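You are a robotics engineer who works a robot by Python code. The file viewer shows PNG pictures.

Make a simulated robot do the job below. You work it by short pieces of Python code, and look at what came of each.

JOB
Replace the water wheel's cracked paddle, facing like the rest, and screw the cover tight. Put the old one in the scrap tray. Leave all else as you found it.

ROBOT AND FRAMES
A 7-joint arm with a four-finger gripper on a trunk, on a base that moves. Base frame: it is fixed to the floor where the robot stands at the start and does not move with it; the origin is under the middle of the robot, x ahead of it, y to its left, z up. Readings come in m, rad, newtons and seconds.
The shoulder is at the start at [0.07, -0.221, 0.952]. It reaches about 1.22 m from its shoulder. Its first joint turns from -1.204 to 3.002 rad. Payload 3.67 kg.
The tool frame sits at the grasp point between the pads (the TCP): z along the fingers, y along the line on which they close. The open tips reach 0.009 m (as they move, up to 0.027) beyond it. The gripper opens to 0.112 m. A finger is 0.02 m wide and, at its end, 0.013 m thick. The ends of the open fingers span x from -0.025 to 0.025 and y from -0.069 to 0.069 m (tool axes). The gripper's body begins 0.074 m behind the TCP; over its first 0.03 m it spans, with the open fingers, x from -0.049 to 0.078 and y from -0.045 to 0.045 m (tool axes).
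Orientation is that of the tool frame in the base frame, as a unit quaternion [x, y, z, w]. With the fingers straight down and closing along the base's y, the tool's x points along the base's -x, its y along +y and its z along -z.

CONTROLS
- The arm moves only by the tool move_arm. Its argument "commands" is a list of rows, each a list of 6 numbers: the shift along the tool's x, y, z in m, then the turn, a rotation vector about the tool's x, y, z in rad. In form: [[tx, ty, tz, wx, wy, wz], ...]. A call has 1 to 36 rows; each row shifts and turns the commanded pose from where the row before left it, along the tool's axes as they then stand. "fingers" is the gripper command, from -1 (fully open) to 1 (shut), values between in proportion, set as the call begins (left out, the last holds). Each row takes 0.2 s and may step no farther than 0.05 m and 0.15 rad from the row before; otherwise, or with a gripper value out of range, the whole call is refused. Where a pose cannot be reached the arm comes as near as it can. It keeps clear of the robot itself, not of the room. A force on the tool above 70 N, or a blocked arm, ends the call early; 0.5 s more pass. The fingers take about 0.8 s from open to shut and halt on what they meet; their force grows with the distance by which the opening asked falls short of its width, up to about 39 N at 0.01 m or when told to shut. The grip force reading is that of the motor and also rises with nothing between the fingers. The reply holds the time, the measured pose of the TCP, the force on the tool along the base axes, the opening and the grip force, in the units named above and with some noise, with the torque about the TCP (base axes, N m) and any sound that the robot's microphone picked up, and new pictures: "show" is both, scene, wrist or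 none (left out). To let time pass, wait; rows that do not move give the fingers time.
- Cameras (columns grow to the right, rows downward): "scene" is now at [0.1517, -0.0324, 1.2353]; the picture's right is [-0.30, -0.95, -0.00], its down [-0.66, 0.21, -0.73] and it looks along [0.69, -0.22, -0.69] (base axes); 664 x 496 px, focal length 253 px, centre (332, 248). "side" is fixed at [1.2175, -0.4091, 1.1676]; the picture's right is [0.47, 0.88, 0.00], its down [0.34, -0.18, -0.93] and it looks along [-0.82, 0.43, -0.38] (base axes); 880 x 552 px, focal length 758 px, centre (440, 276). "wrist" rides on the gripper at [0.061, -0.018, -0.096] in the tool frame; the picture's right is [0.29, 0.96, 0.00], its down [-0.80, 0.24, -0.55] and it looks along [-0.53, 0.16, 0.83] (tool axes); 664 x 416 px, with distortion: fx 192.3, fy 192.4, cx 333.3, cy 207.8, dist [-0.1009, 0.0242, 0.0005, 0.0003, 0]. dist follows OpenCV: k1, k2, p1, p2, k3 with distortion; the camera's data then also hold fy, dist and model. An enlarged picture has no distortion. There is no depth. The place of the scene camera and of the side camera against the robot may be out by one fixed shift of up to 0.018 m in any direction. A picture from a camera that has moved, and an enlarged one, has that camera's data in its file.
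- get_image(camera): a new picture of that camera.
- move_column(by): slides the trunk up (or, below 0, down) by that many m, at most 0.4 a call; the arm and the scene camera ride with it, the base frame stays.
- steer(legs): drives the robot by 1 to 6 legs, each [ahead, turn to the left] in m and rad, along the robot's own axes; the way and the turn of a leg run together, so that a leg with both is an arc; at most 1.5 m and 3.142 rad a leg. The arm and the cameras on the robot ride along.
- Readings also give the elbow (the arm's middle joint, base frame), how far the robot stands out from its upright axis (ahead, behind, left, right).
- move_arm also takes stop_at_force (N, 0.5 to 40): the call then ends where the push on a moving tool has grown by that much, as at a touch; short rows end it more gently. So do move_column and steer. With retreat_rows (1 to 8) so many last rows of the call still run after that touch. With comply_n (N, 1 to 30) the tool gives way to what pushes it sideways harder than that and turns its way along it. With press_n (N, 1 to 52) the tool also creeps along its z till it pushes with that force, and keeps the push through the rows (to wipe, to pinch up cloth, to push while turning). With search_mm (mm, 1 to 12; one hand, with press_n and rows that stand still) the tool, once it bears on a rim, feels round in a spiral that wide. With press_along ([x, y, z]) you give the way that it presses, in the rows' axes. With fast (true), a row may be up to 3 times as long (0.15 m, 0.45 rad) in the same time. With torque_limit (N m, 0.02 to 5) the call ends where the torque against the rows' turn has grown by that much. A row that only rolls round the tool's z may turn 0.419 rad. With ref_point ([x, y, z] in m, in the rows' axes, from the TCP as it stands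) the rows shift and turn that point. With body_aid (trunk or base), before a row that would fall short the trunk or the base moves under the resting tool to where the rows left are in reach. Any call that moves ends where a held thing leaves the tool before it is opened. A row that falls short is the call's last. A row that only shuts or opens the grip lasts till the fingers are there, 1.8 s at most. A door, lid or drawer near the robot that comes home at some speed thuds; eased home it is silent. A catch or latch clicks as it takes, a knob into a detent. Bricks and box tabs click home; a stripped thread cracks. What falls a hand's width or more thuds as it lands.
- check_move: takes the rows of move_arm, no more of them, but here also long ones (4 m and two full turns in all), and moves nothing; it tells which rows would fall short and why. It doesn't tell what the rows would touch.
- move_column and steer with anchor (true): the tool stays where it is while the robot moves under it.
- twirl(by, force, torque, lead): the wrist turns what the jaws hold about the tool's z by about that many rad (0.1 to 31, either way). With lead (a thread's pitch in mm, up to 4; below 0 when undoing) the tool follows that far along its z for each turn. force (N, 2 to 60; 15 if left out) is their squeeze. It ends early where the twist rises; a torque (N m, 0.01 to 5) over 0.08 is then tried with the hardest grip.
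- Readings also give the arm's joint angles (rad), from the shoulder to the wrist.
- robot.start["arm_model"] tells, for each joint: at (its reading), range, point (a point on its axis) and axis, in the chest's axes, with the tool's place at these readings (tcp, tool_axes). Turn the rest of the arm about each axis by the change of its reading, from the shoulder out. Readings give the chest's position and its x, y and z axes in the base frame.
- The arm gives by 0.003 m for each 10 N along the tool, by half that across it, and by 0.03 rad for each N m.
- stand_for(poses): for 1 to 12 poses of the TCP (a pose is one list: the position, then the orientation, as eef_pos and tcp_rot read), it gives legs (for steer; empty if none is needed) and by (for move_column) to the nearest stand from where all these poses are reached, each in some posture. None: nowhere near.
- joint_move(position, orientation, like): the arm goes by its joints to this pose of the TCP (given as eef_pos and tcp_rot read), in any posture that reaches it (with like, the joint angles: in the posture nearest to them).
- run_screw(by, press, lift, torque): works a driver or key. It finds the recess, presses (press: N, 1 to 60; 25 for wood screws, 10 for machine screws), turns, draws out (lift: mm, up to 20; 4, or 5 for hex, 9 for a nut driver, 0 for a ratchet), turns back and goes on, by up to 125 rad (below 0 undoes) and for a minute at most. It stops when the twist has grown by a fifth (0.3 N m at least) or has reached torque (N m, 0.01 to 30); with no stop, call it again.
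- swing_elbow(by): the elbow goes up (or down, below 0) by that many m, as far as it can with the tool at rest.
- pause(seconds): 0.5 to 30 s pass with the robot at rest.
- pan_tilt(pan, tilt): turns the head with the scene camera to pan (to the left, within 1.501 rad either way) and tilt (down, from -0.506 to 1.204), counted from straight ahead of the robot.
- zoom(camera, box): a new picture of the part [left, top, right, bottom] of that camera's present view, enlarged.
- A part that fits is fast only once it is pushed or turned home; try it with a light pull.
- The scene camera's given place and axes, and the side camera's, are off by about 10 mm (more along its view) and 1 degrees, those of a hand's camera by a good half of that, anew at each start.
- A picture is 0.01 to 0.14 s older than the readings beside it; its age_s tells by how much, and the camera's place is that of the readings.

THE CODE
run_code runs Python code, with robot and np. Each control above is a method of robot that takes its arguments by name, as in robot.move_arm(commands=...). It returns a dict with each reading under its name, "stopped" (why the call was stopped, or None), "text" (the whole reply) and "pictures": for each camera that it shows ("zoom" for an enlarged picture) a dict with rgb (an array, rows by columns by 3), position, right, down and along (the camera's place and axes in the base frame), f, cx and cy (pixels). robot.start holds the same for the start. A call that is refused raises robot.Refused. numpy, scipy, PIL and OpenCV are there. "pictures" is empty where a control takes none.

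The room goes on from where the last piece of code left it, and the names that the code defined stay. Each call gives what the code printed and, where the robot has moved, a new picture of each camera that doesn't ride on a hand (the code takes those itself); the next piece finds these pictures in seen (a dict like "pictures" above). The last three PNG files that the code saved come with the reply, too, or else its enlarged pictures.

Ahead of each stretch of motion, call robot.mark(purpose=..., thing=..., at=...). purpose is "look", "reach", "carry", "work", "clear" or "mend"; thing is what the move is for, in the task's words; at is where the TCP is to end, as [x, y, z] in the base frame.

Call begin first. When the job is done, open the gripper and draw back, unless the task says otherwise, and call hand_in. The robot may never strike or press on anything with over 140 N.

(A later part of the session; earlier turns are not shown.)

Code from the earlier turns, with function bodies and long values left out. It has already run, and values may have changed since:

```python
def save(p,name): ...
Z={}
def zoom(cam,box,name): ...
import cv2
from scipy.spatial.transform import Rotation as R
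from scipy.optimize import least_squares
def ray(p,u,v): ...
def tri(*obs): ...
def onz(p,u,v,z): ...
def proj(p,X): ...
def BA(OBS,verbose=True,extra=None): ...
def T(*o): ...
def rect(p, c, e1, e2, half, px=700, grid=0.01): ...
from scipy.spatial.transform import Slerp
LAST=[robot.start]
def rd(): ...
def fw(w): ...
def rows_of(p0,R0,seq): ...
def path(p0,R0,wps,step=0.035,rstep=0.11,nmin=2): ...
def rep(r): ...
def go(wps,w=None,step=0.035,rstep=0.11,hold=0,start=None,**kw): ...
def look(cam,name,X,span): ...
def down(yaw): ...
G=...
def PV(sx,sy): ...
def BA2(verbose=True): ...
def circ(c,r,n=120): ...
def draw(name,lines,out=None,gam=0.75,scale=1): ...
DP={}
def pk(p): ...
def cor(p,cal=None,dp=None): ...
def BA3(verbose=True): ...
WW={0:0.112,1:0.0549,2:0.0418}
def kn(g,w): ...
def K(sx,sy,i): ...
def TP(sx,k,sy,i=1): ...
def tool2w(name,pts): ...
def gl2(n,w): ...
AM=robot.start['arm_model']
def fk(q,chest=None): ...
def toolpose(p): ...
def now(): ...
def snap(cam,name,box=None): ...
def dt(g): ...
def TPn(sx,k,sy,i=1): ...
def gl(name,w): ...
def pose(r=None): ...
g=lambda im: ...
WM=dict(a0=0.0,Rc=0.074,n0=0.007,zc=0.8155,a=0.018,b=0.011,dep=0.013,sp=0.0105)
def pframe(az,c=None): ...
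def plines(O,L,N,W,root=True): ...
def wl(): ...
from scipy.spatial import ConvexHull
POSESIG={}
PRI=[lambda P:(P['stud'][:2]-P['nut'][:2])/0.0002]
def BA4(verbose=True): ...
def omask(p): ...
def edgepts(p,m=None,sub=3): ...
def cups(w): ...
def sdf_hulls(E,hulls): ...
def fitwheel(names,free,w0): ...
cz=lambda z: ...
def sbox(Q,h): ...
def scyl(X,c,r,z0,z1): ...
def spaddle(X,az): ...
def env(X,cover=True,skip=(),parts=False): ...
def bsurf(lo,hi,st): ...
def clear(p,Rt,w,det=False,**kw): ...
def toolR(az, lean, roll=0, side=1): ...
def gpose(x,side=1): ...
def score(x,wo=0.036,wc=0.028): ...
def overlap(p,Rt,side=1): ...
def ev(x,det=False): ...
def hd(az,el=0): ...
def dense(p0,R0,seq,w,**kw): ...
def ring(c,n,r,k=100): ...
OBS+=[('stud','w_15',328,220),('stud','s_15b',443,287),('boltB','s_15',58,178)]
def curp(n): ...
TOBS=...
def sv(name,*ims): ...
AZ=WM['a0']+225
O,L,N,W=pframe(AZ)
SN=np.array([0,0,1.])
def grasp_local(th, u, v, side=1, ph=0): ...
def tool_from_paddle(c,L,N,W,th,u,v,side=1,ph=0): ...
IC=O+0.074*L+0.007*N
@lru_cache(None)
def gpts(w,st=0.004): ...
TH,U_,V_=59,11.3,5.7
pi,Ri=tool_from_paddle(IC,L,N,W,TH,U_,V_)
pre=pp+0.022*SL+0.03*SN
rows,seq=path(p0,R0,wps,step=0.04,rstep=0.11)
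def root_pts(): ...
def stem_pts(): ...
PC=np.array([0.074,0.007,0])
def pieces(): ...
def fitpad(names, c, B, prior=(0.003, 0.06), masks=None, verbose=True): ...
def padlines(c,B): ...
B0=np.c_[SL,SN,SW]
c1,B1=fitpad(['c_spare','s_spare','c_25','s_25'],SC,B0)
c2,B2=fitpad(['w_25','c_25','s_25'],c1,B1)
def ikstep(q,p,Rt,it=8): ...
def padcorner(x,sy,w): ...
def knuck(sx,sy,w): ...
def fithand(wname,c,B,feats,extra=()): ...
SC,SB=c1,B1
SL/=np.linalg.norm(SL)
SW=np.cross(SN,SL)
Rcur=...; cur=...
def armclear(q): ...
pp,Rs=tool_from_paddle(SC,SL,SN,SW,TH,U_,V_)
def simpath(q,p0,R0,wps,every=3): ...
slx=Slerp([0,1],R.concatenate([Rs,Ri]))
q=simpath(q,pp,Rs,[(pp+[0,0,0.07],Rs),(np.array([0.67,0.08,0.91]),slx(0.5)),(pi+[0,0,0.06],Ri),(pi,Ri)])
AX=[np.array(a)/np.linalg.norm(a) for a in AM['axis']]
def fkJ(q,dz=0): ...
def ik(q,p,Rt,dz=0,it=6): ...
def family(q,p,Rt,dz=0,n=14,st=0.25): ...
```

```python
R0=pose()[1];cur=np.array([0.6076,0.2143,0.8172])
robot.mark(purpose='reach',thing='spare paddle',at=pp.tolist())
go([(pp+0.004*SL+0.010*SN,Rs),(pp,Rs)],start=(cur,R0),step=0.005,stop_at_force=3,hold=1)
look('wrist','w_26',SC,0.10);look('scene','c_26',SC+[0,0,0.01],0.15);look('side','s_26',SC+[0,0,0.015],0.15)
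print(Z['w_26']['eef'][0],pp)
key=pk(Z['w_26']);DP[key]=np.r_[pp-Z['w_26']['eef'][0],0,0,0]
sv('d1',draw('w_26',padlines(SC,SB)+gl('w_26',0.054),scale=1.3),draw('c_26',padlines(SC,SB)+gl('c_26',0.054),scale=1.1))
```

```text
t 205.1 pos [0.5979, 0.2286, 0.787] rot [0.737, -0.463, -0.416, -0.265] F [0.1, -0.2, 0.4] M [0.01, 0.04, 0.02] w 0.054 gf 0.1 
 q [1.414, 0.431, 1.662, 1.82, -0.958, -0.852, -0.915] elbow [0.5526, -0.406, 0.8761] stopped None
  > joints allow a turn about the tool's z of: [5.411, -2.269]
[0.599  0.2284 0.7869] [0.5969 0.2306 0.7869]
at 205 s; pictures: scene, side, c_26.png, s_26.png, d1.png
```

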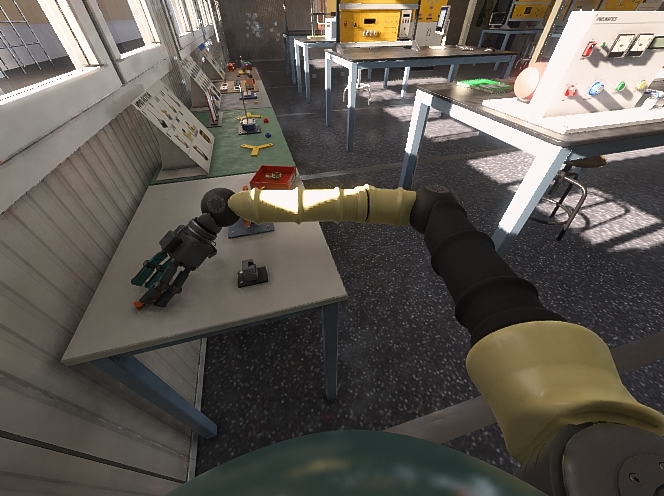

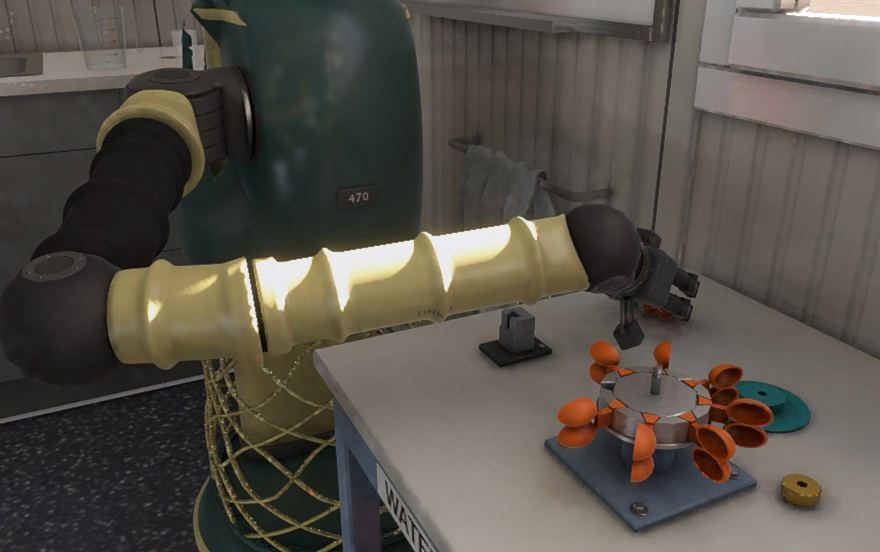

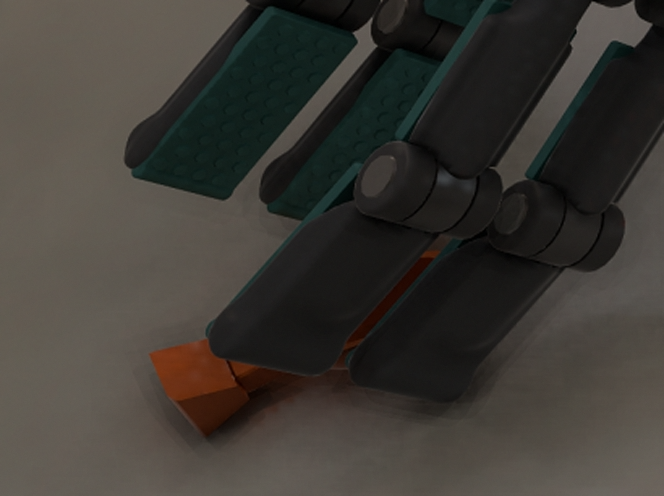

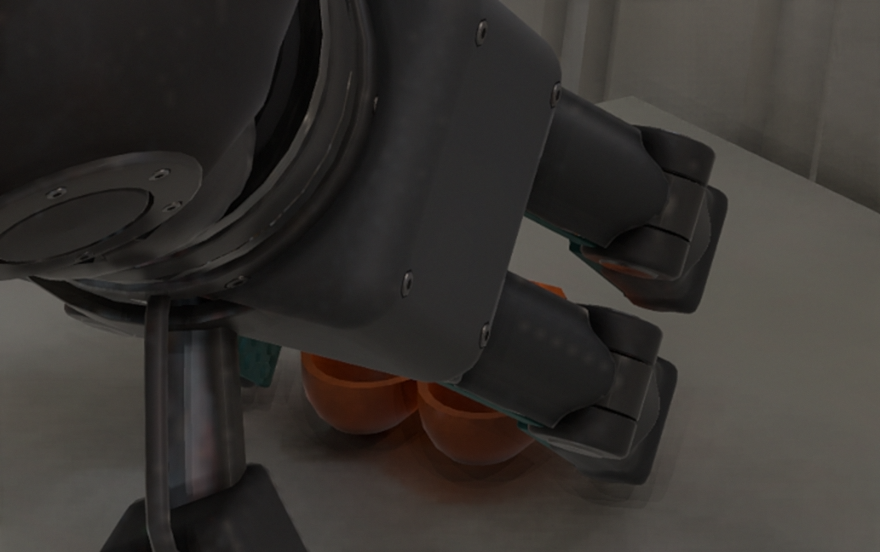

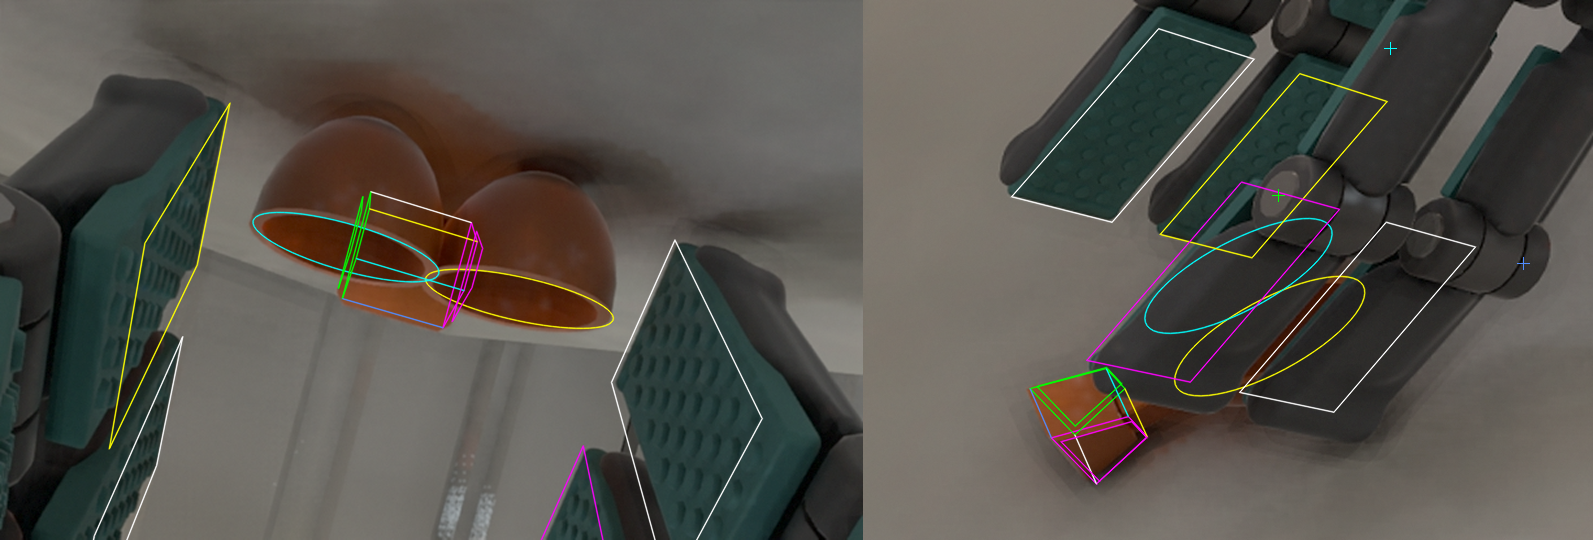

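```python
rep(robot.move_arm(commands=[[0.]*6]*2,fingers=fw(0.037)))
look('wrist','w_27',SC,0.10)
if 0.039<LAST[0]['gripper_width']<0.045:
    robot.mark(purpose='carry',thing='spare paddle',at=pi.tolist())
    p0,R0=pose();go([(p0+[0,0,0.06],R0)],start=(p0,R0),step=0.014)
    p0,R0=pose();cc_=p0+R0.apply([0.0137,0,0.0215])
    look('wrist','w_28',cc_,0.10);look('scene','c_28',cc_,0.15)
```

```text
t 205.9 pos [0.5981, 0.2284, 0.7869] rot [0.737, -0.463, -0.416, -0.264] F [-0.4, -0.9, 0.3] M [0.01, 0.0, -0.01] w 0.0429 gf 17.0 
 q [1.414, 0.431, 1.662, 1.82, -0.958, -0.852, -0.916] elbow [0.5526, -0.406, 0.8761] stopped None
  > mean force: [-0.01, 0.2, 0.27]
  > joints allow a turn about the tool's z of: [5.411, -2.269]
t 207.6 pos [0.5968, 0.2292, 0.8468] rot [0.737, -0.462, -0.416, -0.263] F [0.1, -0.6, 0.1] M [-0.01, 0.02, -0.04] w 0.0429 gf 17.2 
 q [1.463, 0.428, 1.71, 1.826, -0.935, -0.888, -0.857] elbow [0.5574, -0.405, 0.9077] stopped None
  > joints allow a turn about the tool's z of: [5.411, -2.269]
at 208 s; pictures: scene, side, w_27.png, w_28.png, c_28.png
```

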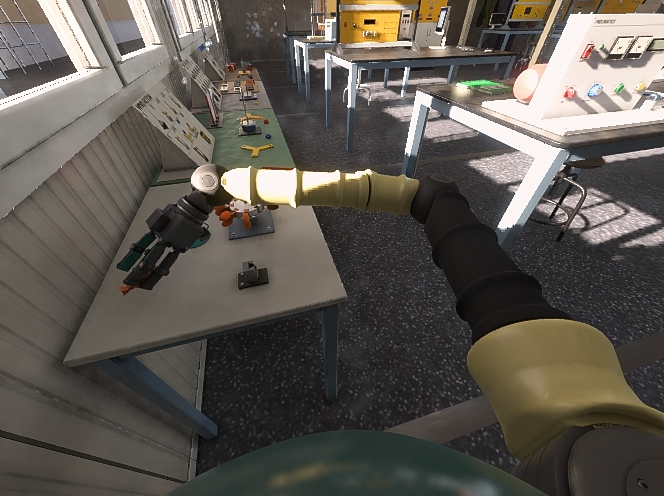

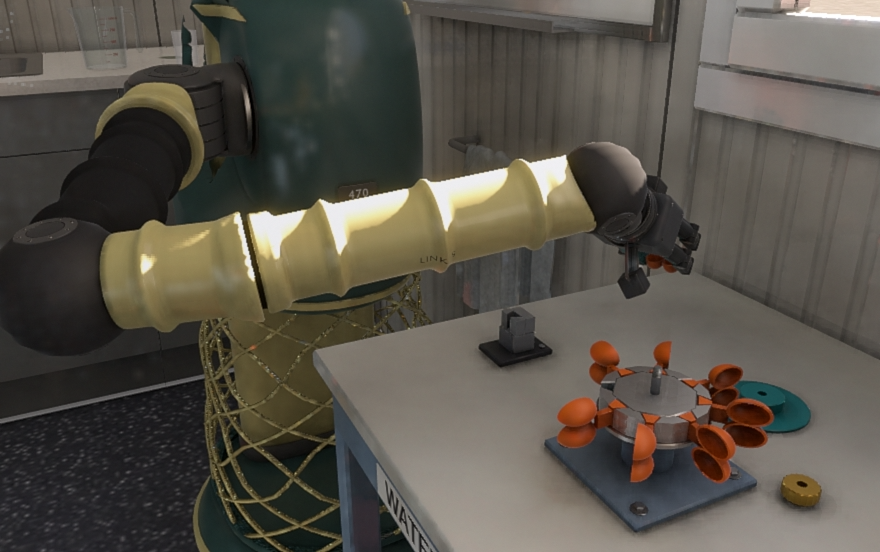

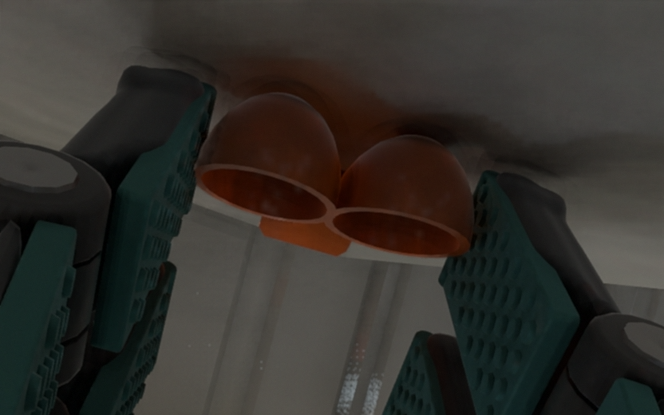

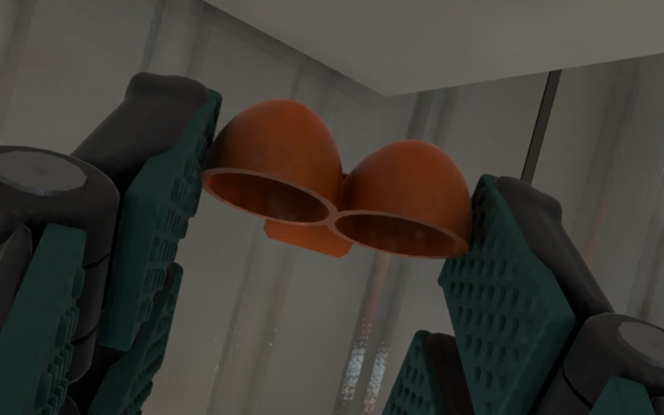

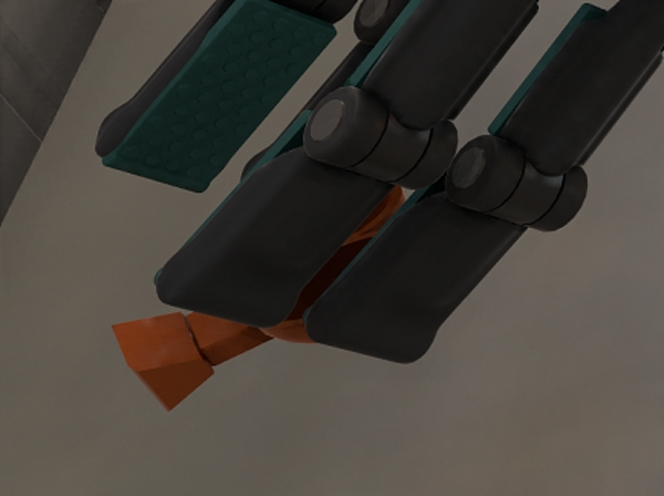

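```python
q0=np.array(LAST[0]['joint angles']);pa=pi+[0,0,0.068]-0.004*Ri.apply([0,0,1])
padtool=np.vstack(pieces())[::7]@(Ri.inv().as_matrix()@np.c_[L,N,W]).T+Ri.inv().apply(IC-pi)
for qs in([1.62,0.69,1.26,2.27,-0.2,1.4,-2.88],[1.85,0.62,1.05,2.28,-0.1,1.43,-2.7],[2.05,0.5,0.85,2.28,-0.05,1.48,-2.5]):
    q1=ik(qs,pa,Ri,0,20);print(q1.round(2))
    for s in np.linspace(0,1,11):
        q=q0+(q1-q0)*s;x,M,ps,_=fkJ(q);Rr=R.from_matrix(M)
        print('  ',x.round(3),'wrist',ps[5].round(2),clear(x,Rr,0.043,True,cover=False,skip=(5,))[:1],'paddle',int(1000*env(x+Rr.apply(padtool),cover=False,skip=(5,)).min()),armclear(q))
    print('  final',ik(q1,pi,Ri,0,20).round(2),armclear(ik(q1,pi,Ri,0,20)))
```

```text
[ 1.68  0.7   1.29  2.3  -0.12  1.4  -2.92]
   [0.598 0.229 0.843] wrist [0.68 0.06 0.96] [(58.0, 'table')] paddle 56 ([0.556, -0.404, 0.908], [(87, 'pad4'), (103, 'pad3')])
   [0.599 0.244 0.866] wrist [0.66 0.05 0.95] [(69.8, 'pad3')] paddle 79 ([0.552, -0.418, 0.918], [(86, 'pad4'), (106, 'pad3')])
   [0.607 0.25  0.888] wrist [0.65 0.04 0.94] [(70.8, 'pad3')] paddle 103 ([0.547, -0.431, 0.927], [(85, 'pad4'), (101, 'holder')])
   [0.622 0.248 0.907] wrist [0.63 0.03 0.93] [(66.4, 'pad3')] paddle 124 ([0.541, -0.444, 0.936], [(85, 'pad4'), (92, 'holder')])
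   [0.642 0.237 0.921] wrist [0.62 0.02 0.92] [(63.4, 'pad3')] paddle 141 ([0.535, -0.457, 0.944], [(82, 'holder'), (89, 'pad4')])
   [0.665 0.216 0.929] wrist [0.6  0.   0.92] [(62.7, 'pad3')] paddle 150 ([0.529, -0.47, 0.953], [(73, 'holder'), (96, 'pad4')])
   [0.689 0.186 0.93 ] wrist [ 0.58 -0.01  0.91] [(48.0, 'pad4')] paddle 127 ([0.522, -0.482, 0.961], [(67, 'holder'), (106, 'pad4')])
   [0.711 0.146 0.924] wrist [ 0.57 -0.02  0.9 ] [(48.3, 'pad4')] paddle 91 ([0.514, -0.495, 0.969], [(63, 'holder'), (106, 'table')])
   [0.727 0.097 0.913] wrist [ 0.55 -0.03  0.89] [(45.9, 'pad3')] paddle 58 ([0.506, -0.507, 0.976], [(63, 'holder'), (99, 'table')])
   [0.735 0.042 0.898] wrist [ 0.53 -0.05  0.89] [(19.1, 'pad4')] paddle 41 ([0.497, -0.52, 0.983], [(69, 'holder'), (92, 'table')])
   [ 0.732 -0.02   0.881] wrist [ 0.51 -0.06  0.88] [(16.8, 'pad4')] paddle 45 ([0.488, -0.532, 0.99], [(79, 'holder'), (86, 'table')])
  final [ 1.58  0.69  1.23  2.26 -0.25  1.41 -2.87] ([0.495, -0.524, 0.95], [(18, 'table'), (38, 'holder')])
[ 1.89  0.63  1.06  2.3  -0.08  1.42 -2.73]
   [0.598 0.229 0.843] wrist [0.68 0.06 0.96] [(58.0, 'table')] paddle 56 ([0.556, -0.404, 0.908], [(87, 'pad4'), (103, 'pad3')])
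   [0.596 0.247 0.864] wrist [0.66 0.05 0.95] [(73.7, 'table')] paddle 76 ([0.554, -0.414, 0.927], [(88, 'pad4'), (107, 'pad3')])
   [0.601 0.256 0.882] wrist [0.64 0.05 0.94] [(77.9, 'pad3')] paddle 95 ([0.551, -0.424, 0.945], [(89, 'pad4'), (103, 'holder')])
   [0.614 0.257 0.897] wrist [0.63 0.04 0.93] [(73.9, 'pad3')] paddle 112 ([0.546, -0.434, 0.963], [(90, 'pad4'), (93, 'holder')])
   [0.633 0.249 0.907] wrist [0.61 0.03 0.93] [(66.4, 'pad3')] paddle 124 ([0.541, -0.444, 0.981], [(83, 'holder'), (93, 'pad4')])
   [0.656 0.23  0.912] wrist [0.59 0.02 0.92] [(62.6, 'pad3')] paddle 131 ([0.535, -0.454, 0.998], [(74, 'holder'), (99, 'pad4')])
   [0.68  0.201 0.912] wrist [0.58 0.   0.91] [(51.8, 'pad4')] paddle 129 ([0.528, -0.464, 1.015], [(66, 'holder'), (108, 'pad4')])
   [0.704 0.16  0.907] wrist [ 0.56 -0.01  0.9 ] [(41.6, 'pad4')] paddle 88 ([0.52, -0.474, 1.031], [(61, 'holder'), (106, 'table')])
   [0.722 0.108 0.899] wrist [ 0.55 -0.03  0.89] [(39.5, 'pad3')] paddle 49 ([0.511, -0.484, 1.046], [(61, 'holder'), (99, 'table')])
   [0.732 0.048 0.889] wrist [ 0.53 -0.05  0.89] [(13.4, 'pad4')] paddle 34 ([0.502, -0.494, 1.061], [(67, 'holder'), (92, 'table')])
   [ 0.732 -0.02   0.881] wrist [ 0.51 -0.06  0.88] [(16.8, 'pad4')] paddle 45 ([0.492, -0.504, 1.076], [(79, 'holder'), (86, 'table')])
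  final [ 1.79  0.6   1.    2.26 -0.2   1.45 -2.68] ([0.509, -0.492, 1.033], [(18, 'table'), (38, 'holder')])
[ 2.08  0.52  0.84  2.3  -0.04  1.43 -2.52]
   [0.598 0.229 0.843] wrist [0.68 0.06 0.96] [(58.0, 'table')] paddle 56 ([0.556, -0.404, 0.908], [(87, 'pad4'), (103, 'pad3')])
   [0.591 0.252 0.861] wrist [0.66 0.06 0.95] [(72.4, 'table')] paddle 73 ([0.556, -0.409, 0.935], [(90, 'pad4'), (108, 'pad3')])
   [0.592 0.266 0.875] wrist [0.64 0.06 0.94] [(76.5, 'table')] paddle 88 ([0.555, -0.413, 0.962], [(94, 'pad4'), (103, 'holder')])
   [0.601 0.271 0.885] wrist [0.62 0.06 0.93] [(80.2, 'table')] paddle 99 ([0.552, -0.418, 0.989], [(92, 'holder'), (96, 'pad4')])
   [0.618 0.266 0.89 ] wrist [0.6  0.05 0.93] [(80.0, 'pad3')] paddle 106 ([0.548, -0.423, 1.015], [(82, 'holder'), (99, 'pad4')])
   [0.64  0.249 0.891] wrist [0.59 0.04 0.92] [(68.3, 'pad3')] paddle 108 ([0.541, -0.428, 1.041], [(72, 'holder'), (104, 'pad4')])
   [0.666 0.22  0.888] wrist [0.57 0.02 0.91] [(59.3, 'pad4')] paddle 107 ([0.534, -0.433, 1.066], [(63, 'holder'), (112, 'pad4')])
   [0.692 0.177 0.884] wrist [0.56 0.   0.9 ] [(41.0, 'holder')] paddle 93 ([0.525, -0.438, 1.091], [(56, 'holder'), (103, 'table')])
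   [0.715 0.122 0.88 ] wrist [ 0.54 -0.02  0.89] [(34.1, 'holder')] paddle 41 ([0.514, -0.444, 1.115], [(56, 'holder'), (96, 'table')])
   [0.729 0.055 0.878] wrist [ 0.53 -0.04  0.89] [(10.6, 'pad4')] paddle 26 ([0.502, -0.45, 1.138], [(64, 'holder'), (90, 'table')])
   [ 0.732 -0.02   0.881] wrist [ 0.51 -0.06  0.88] [(16.8, 'pad4')] paddle 45 ([0.488, -0.456, 1.161], [(79, 'holder'), (86, 'table')])
  final [ 1.97  0.48  0.8   2.26 -0.14  1.49 -2.47] ([0.516, -0.44, 1.115], [(18, 'table'), (38, 'holder')])
at 208 s; pictures: none, as the robot has not moved
```

```python
pa=pi+[0,0,0.082]-0.004*Ri.apply([0,0,1])
q1=ik([1.87,0.62,1.05,2.28,-0.1,1.43,-2.7],pa,Ri,0,20)
m=[]
for s in np.linspace(0,1,41):
    x,M,ps,_=fkJ(q0+(q1-q0)*s);m.append(clear(x,R.from_matrix(M),0.043,cover=False,skip=(5,)))
print(q1,min(m));assert min(m)>0.02
robot.mark(purpose='carry',thing='spare paddle',at=pi.tolist())
rep(robot.joint_move(position=pa.tolist(),orientation=Ri.as_quat().tolist(),like=q1.tolist()))
p0,R0=pose();cc_=p0+R0.apply([0.0137,0,0.0215]);mid=cc_-0.02*L-[0,0,0.03]
look('wrist','w_29',mid,0.17);look('scene','c_29',mid,0.2);look('side','s_29',mid,0.2);
```

```text
[ 1.9153  0.6369  1.0615  2.3028 -0.056   1.4091 -2.7325] 0.024582793509093443
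t 213.2 pos [0.7323, -0.0194, 0.8962] rot [-0.545, 0.45, -0.449, 0.547] F [0.1, -0.5, 0.6] M [-0.02, -0.03, 0.02] w 0.0429 gf 17.2 
 q [1.986, 0.599, 0.979, 2.302, -0.045, 1.419, -2.655] elbow [0.4867, -0.4906, 1.1175] stopped None
at 213 s; pictures: scene, side, w_29.png, c_29.png, s_29.png
```

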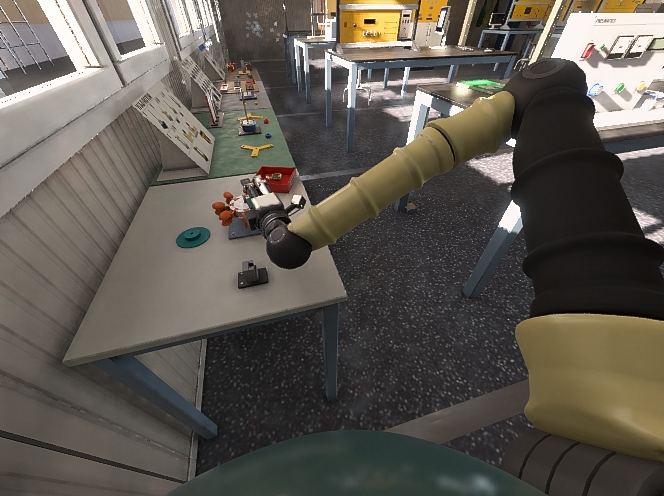

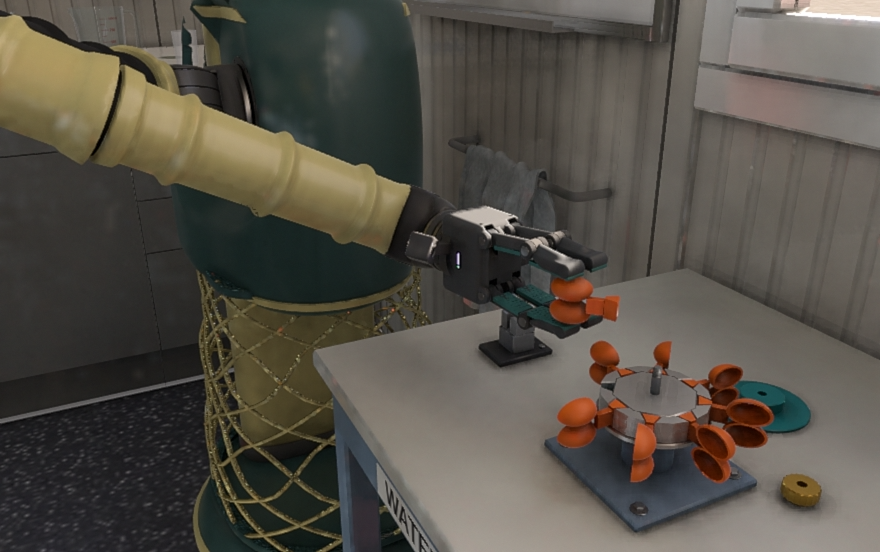

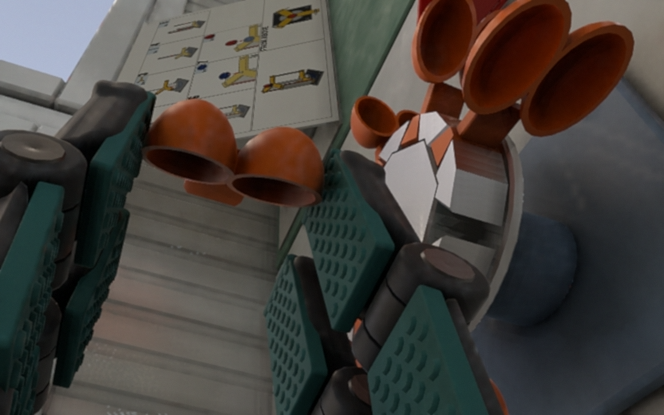

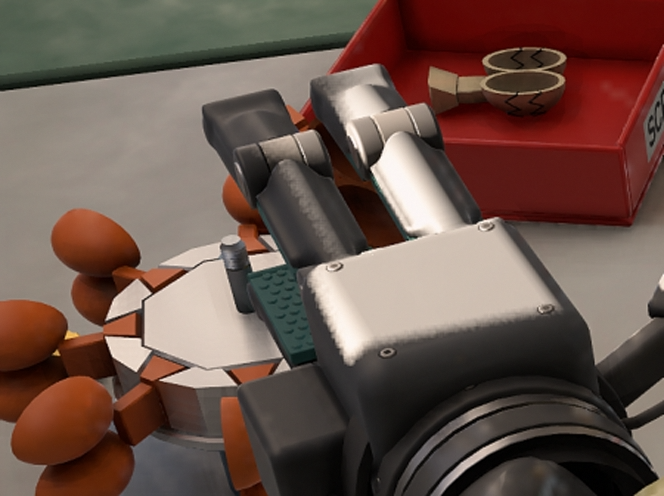

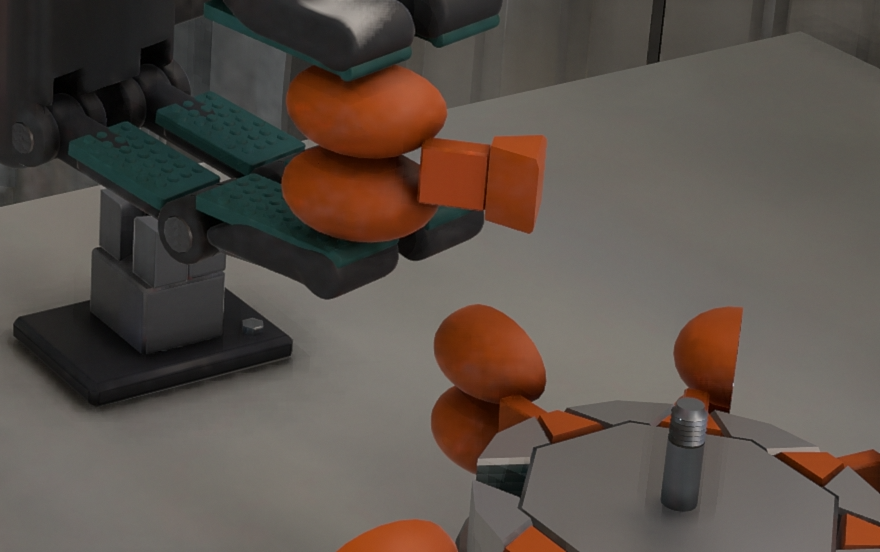

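```python
SLc=O+0.040*L+0.0004*N;aS=np.radians(AZ+0.6);LS=np.array([np.cos(aS),np.sin(aS),0]);NS=np.cross(LS,W);OS=SLc-0.040*LS;BS=np.c_[LS,NS,W]
def slotlines():
    top=lambda l,n,w:OS+l*LS+n*NS+w*W
    return [[top(0.0452,-0.0048,0.009),top(0.0338,-0.0093,0.009),top(0.0338,0.0093,0.009),top(0.0452,0.0048,0.009)],[top(0.0452,-0.0038,0.008),top(0.0452,-0.0038,-0.009),top(0.0452,0.0038,-0.009),top(0.0452,0.0038,0.008)]]
look('wrist','w_30',cc_,0.075);look('wrist','w_31',SLc+[0,0,0.004],0.10);look('side','s_30',cc_-0.012*L,0.09)
cH,BH=fitpad(['w_30','s_30','s_29'],cc_,np.c_[L,N,W],prior=(0.003,0.08))
sv('d1',draw('w_30',padlines(cH,BH),scale=1.33),draw('s_30',padlines(cH,BH)))
sv('d2',draw('w_31',slotlines()+plines(*pframe(AZ+45)),scale=1.8))
sv('d3',draw('s_22',slotlines()),draw('w_19z',slotlines(),scale=1.33))
print(cH,BH.T,cc_)
```

```text
shift mm [-0.09  0.79 -0.73] rot deg [-0.08  0.08  0.41] {'w_30': (495, 0.21), 's_30': (927, 0.17), 's_29': (426, 0.19)}
[ 0.7558 -0.0281  0.895 ] [[-0.7348 -0.6783  0.0021]
 [-0.6783  0.7348 -0.0001]
 [ 0.0014  0.0015  1.    ]] [ 0.7559 -0.0289  0.8957]
at 213 s; pictures: d1.png, d2.png, d3.png
```

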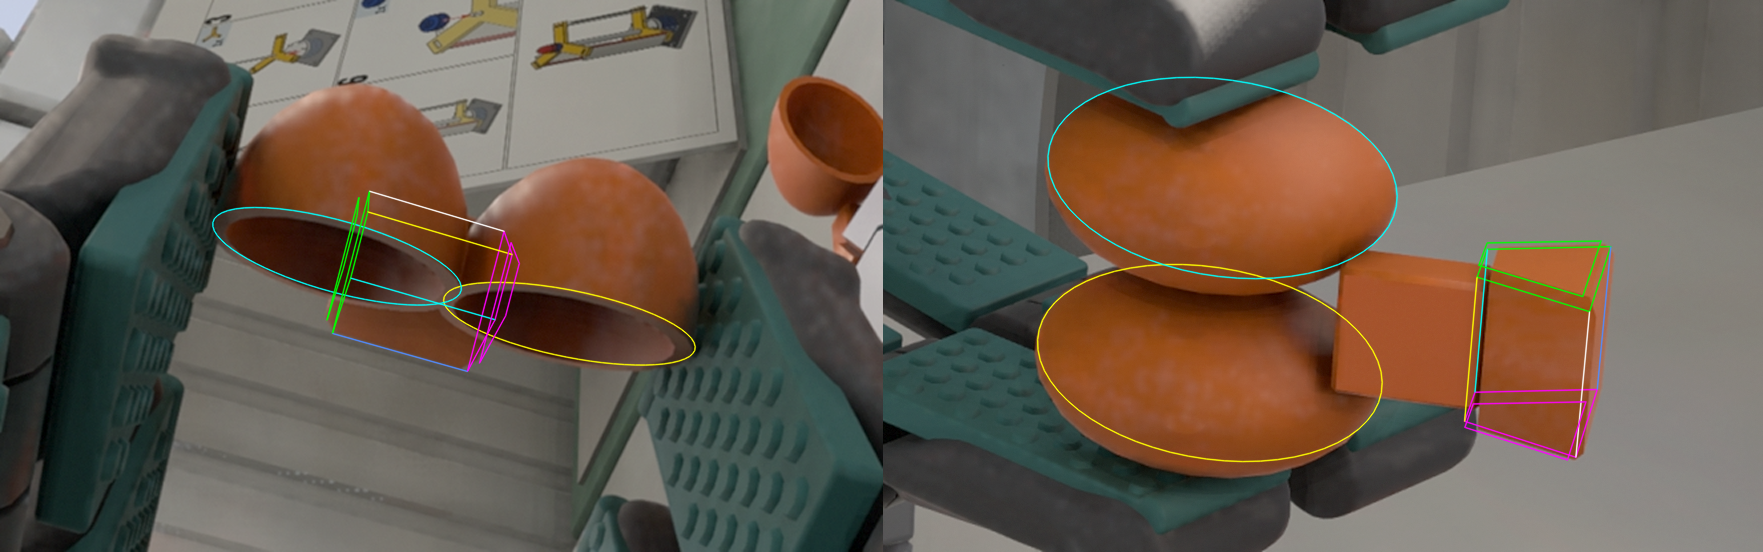

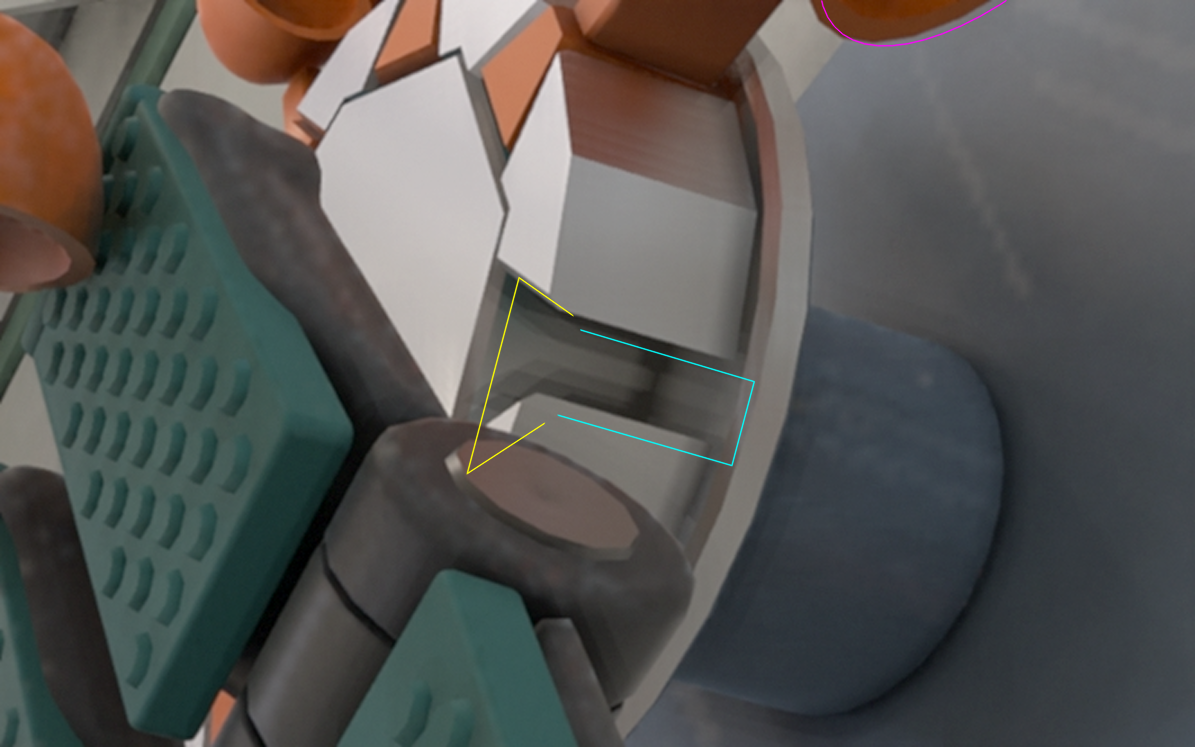

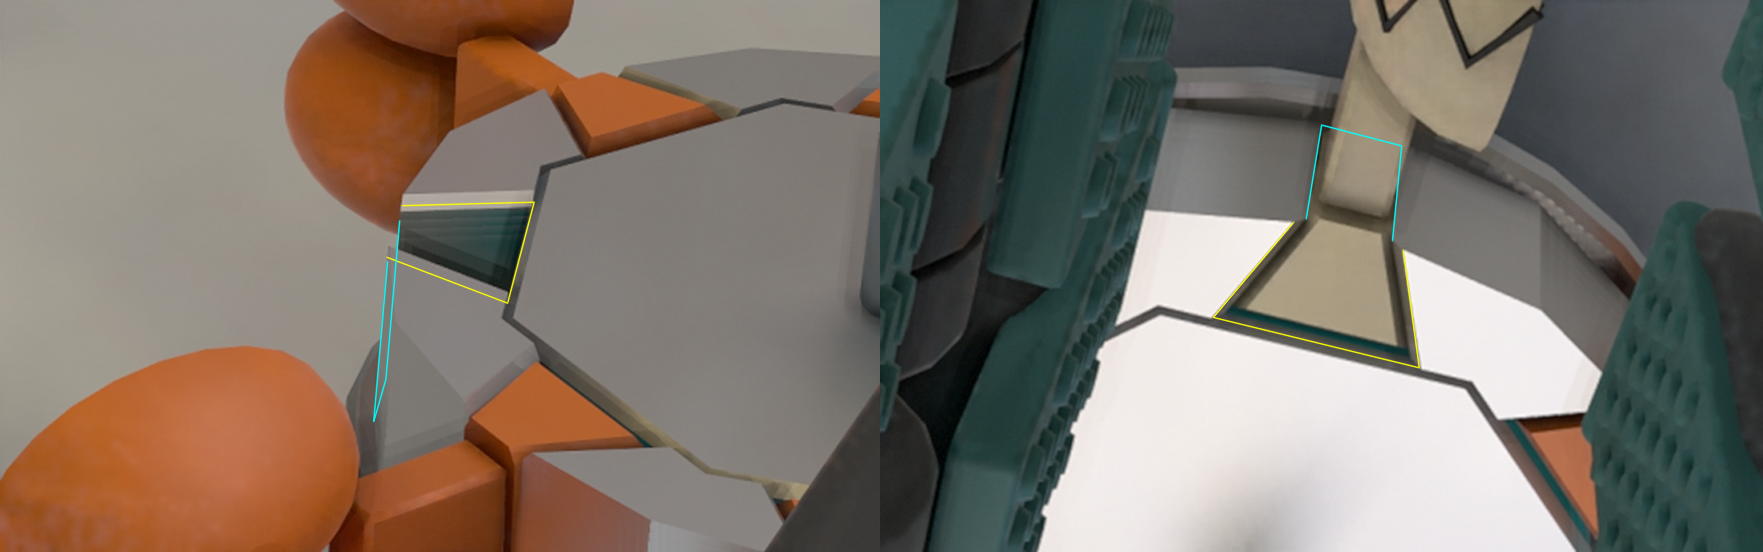

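```python
OBS+=[('sA','w_31',551/1.8,292/1.8),('sB','w_31',523/1.8,398/1.8),('sC','w_31',498/1.8,258/1.8),
('sA','s_22',389,247),('sB','s_22',402,195),('sC','s_22',508,291),('sD','s_22',534,190),
('sA','w_19z',310.5,167),('sB','w_19z',393,188),('sC','w_19z',251,238.6),('sD','w_19z',405.5,276),
('sE','w_31',572/1.8,155/1.8),('sE','s_22',397,323),('sE','w_19z',199,159)]
OBS=OBS[:-1]
OBS+=[('sF','w_31',460/1.8,50/1.8),('sF','s_22',707,472)]
OBS=OBS[:-2]
WW[5]=0.0429;WW[6]=0.034
TOBS+=[(K(1,1,5),'s_29',178,233),(PV(1,1),'s_29',23,136),(TPn(1,'xo',-1,5),'s_30',1177-883,126),(TPn(1,'xi',-1,5),'s_30',1316-883,76),(TPn(-1,'xi',-1,5),'s_30',1377-883,52),(TPn(-1,'xo',-1,5),'s_30',1507-883,5)]
OBS+=[('stud','s_29',690,406),('stud','c_29',231,242)]
PRI.append(lambda P:[(P[k][2]-P['sA'][2])/0.0002 for k in('sB','sC','sD','sE')])
POSESIG[pk(Z['w_31'])]=2;POSESIG[pk(Z['w_19z'])]=1.5
P=BA4()
cH,BH=fitpad(['w_30','s_30','s_29'],cH,BH,prior=(0.003,0.08))
mA=(P['sA']+P['sB'])/2;mB=(P['sC']+P['sD'])/2;print('slot axis az',np.degrees(np.arctan2(*(mA-mB)[1::-1]))%360,np.degrees(np.arctan2(*(mA-P['stud'])[1::-1]))%360,np.degrees(np.arctan2(*(P['sD']-P['sC'])[1::-1]))+90,mA,mB)
print('paddle az',np.degrees(np.arctan2(BH[1,0],BH[0,0]))%360,cH,BH.T)
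```

```text
{'side': array([ 0.011 ,  0.0041,  0.0007, -0.0086, -0.0012,  0.0059]), 'scene': array([ 0.0035,  0.0115,  0.0065,  0.0096, -0.0019,  0.0023]), 'wrist': array([ 0.0046,  0.0033, -0.0052,  0.007 , -0.0036, -0.0074])}
{'xk': 0.0259, 'xp': 0.026, 'yp': 0.028, 'zp': -0.0775, 'xo': 0.0254, 'xi': 0.0048, 'ell': 0.0556, 'dk': 0.0133, 'dy': 0.0003, 'reach': 0.0272}
{'boltA': [0.7708, 0.0679, 0.7611], 'boltB': [0.8708, 0.0655, 0.7612], 'cupA': [0.5829, 0.2354, 0.7631], 'cupB': [0.6017, 0.2445, 0.7628], 'hA': [0.6049, 0.0431, 0.7969], 'hB': [0.5744, 0.044, 0.797], 'hbolt': [0.6055, 0.0537, 0.7593], 'nut': [0.8189, 0.0166, 0.8545], 'nutF': [0.849, 0.0582, 0.7736], 'sA': [0.7889, -0.0174, 0.8229], 'sB': [0.7824, -0.0105, 0.823], 'sC': [0.8001, -0.0129, 0.8229], 'sD': [0.7875, 0.0005, 0.823], 'sE': [0.7995, -0.025, 0.8229], 'stud': [0.8189, 0.0165, 0.8481], 't1': [0.4774, -0.1723, 0.7492], 't2': [0.4948, 0.3878, 0.7482]}
pose [ 0.6647 -0.3126  1.0367] [ 0.   0.   0.   0.2 -0.3 -0.1]
pose [ 0.7319 -0.0199  0.8952] [-0.8  0.2 -0.8 -1.1  5.3 -0.9]
pose [ 0.7618 -0.0345  0.8771] [ 0.4  0.1  0.2  0.1 -0.3  0.1]
pose [0.776  0.1436 0.8942] [-0.4  3.  -0.1  2.6 -0.2  3. ]
pose [0.8155 0.0176 0.8683] [ 0.6 -0.3 -1.2  1.8 -0.5 -0.7]
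pose [0.8186 0.0173 0.8934] [-1.2 -0.7  0.5 -0.2  0.4  0.6]
pose [0.8207 0.0097 0.9458] [ 0.7  0.6  0.4 -1.3 -0.3 -0.4]
pose [0.9016 0.0852 0.809 ] [-0.2 -0.   0.2 -0.   0.2  0. ]
pose [ 1.0246 -0.0936  0.8353] [0. 0. 0. 0. 0. 0.]
rms 0.6080863787528457 big res [('boltB', ('s_10', 437, 398), [1.3, -1.3]), ('tool', ('w_g1', 420, 92), [1.3, -2.4]), ('tool', ('w_g1', 391, 159), [0.4, -1.9])]
shift mm [-0.84  0.35 -0.51] rot deg [0.09 0.4  0.05] {'w_30': (473, 0.19), 's_30': (928, 0.2), 's_29': (428, 0.19)}
slot axis az 223.68171111037344 222.53691378923153 223.06654027069732 [ 0.7857 -0.014   0.8229] [ 0.7938 -0.0062  0.8229]
paddle az 222.76550223315905 [ 0.7549 -0.0278  0.8945] [[-0.7341 -0.679   0.0062]
 [-0.679   0.7342  0.0058]
 [ 0.0085 -0.      1.    ]]
at 213 s; pictures: none, as the robot has not moved
```

```python
C=P['stud'].copy();WM['zc']=0.8132
aS=np.radians(222.9);LS=np.array([np.cos(aS),np.sin(aS),0]);NS=np.cross(LS,W);BS=np.c_[LS,NS,W]
OS=(mA+mB)/2-0.0395*LS;OS[2]=0.8229-0.009
cT=OS+0.074*LS+0.007*NS
def rootc(c,B): return c+B@(np.array([0.040,0,-0.009])-PC)
d=(OS+0.040*LS+[0,0,0.009+0.0035])-rootc(cH,BH);print('move',d)
cur=curp('w_30');R0=R.from_rotvec(DP[pk(Z['w_30'])][3:])*R.from_quat(Z['w_30']['eef'][1])
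print([clear(cur+d*[1,1,0]+[0,0,dz],R0,0.043,True,cover=False,skip=(5,))[:2] for dz in np.arange(-0.02,-0.085,-0.01)])
robot.mark(purpose='carry',thing='spare paddle',at=(cur+d-[0,0,0.022]).tolist())
go([(cur+d*[1,1,0]+[0,0,-0.014],R0),(cur+d,R0)],start=(cur,R0),step=0.005,stop_at_force=3,hold=1)
c2=cH+d
look('wrist','w_32',c2-0.015*L-[0,0,0.012],0.11);look('side','s_32',c2-0.02*L-[0,0,0.008],0.10);look('scene','c_32',c2-0.02*L,0.16);
```

```text
move [ 0.0048 -0.0006 -0.0588]
[[(12.2, 'pad4'), (27.6, 'hub')], [(6.3, 'pad4'), (20.9, 'hub')], [(5.0, 'pad4'), (17.3, 'hub')], [(5.1, 'pad4'), (17.2, 'hub')], [(5.1, 'pad4'), (13.8, 'holder')], [(5.0, 'pad4'), (8.8, 'holder')], [(8.0, 'pad4'), (8.8, 'holder')]]
t 216.2 pos [0.7367, -0.0209, 0.837] rot [-0.545, 0.449, -0.449, 0.548] F [0.8, -0.1, -0.8] M [0.01, 0.0, -0.02] w 0.0429 gf 17.1 
 q [1.899, 0.576, 0.937, 2.269, -0.147, 1.449, -2.618] elbow [0.5058, -0.4801, 1.0763] stopped None
  > joints allow a turn about the tool's z of: [6.283, -1.396]
at 216 s; pictures: scene, side, w_32.png, s_32.png, c_32.png
```

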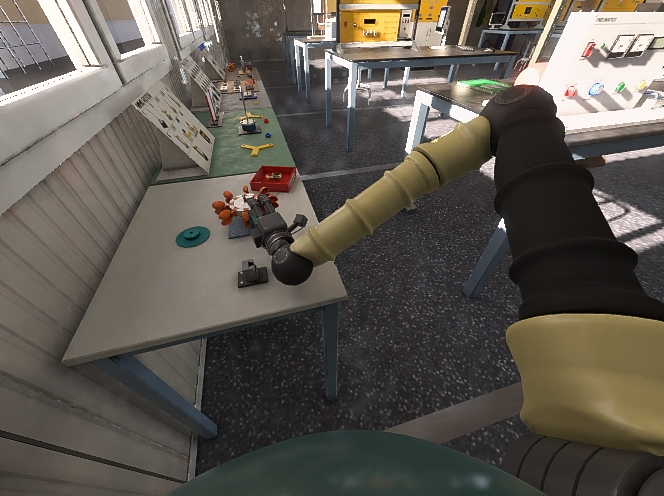

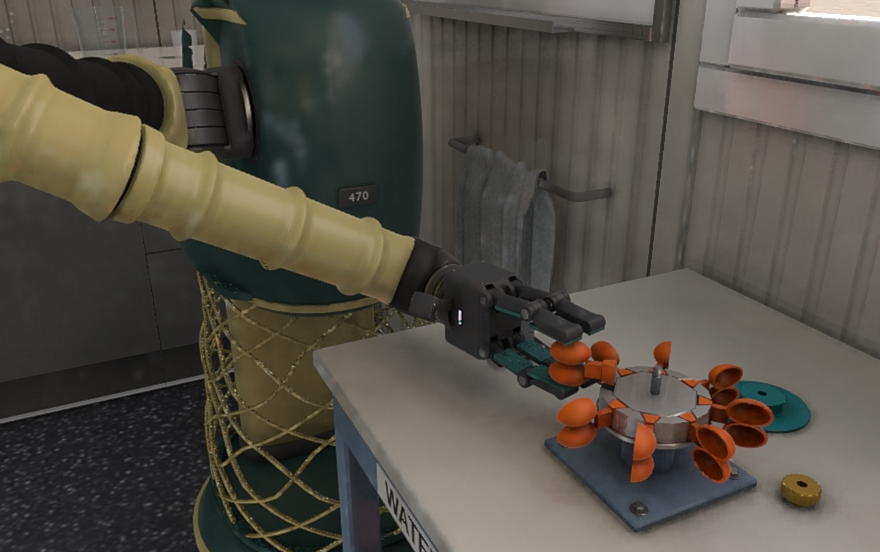

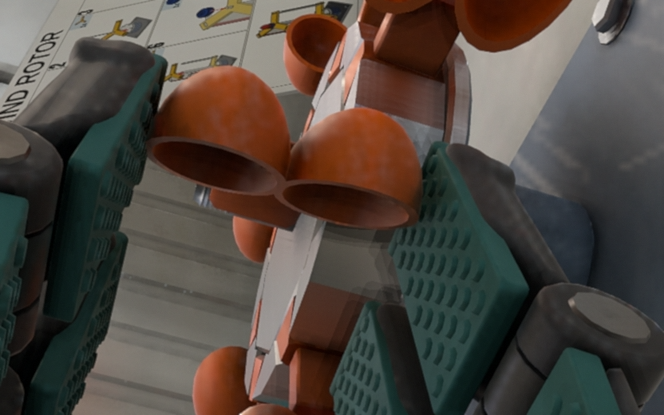

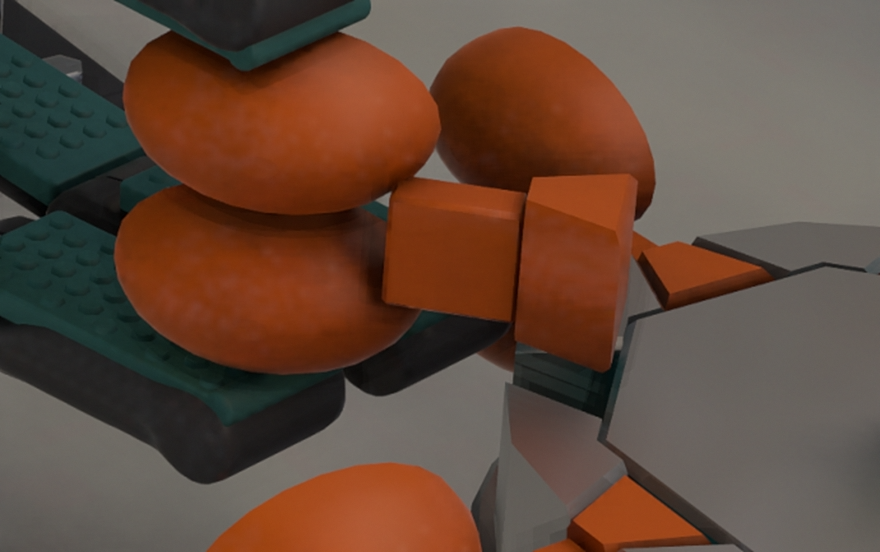

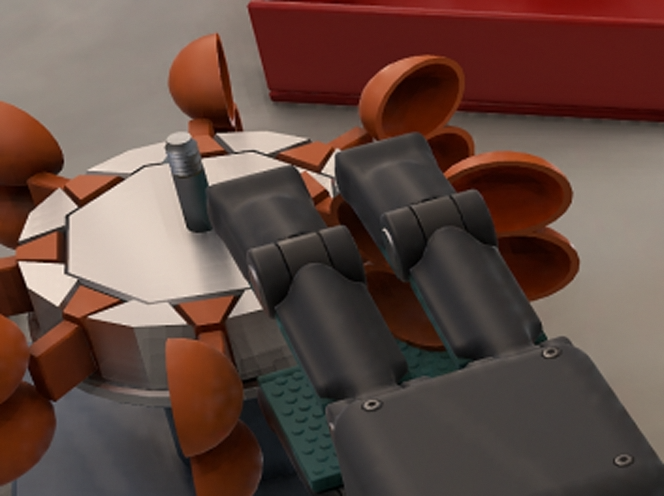

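```python
look('wrist','w_33',OS+0.04*LS+[0,0,0.012],0.075)
def mir(X): q=(X-OS)@BS;return OS+BS@(q*[1,-1,1])
print('sE local',(P['sE']-OS)@BS)
def hubl():
    rz=R.from_euler('z',45,degrees=True);ls=slotlines()[:1]
    for X in(P['sE'],mir(P['sE'])):ls.append([X,X-[0,0,0.019]])
    for X in(P['sA'],P['sB']):ls.append([X])
    for k in(-1,1):ls.append([C+(rz**k).apply(np.array(x)-C) for x in slotlines()[0]])
    return ls
key=pk(Z['w_32']);DP[key]=np.r_[cur+d-Z['w_32']['eef'][0],(R0*R.from_quat(Z['w_32']['eef'][1]).inv()).as_rotvec()];print(DP[key])
sv('d1',draw('w_33',hubl()+padlines(c2,BH),scale=2))
sv('d2',draw('s_32',hubl()+padlines(c2,BH),scale=1.5))
```

```text
sE local [ 0.0425 -0.0175  0.009 ]
[-0.0017 -0.001   0.0007 -0.0017  0.0039 -0.0025]
at 216 s; pictures: w_33.png, d1.png, d2.png
```

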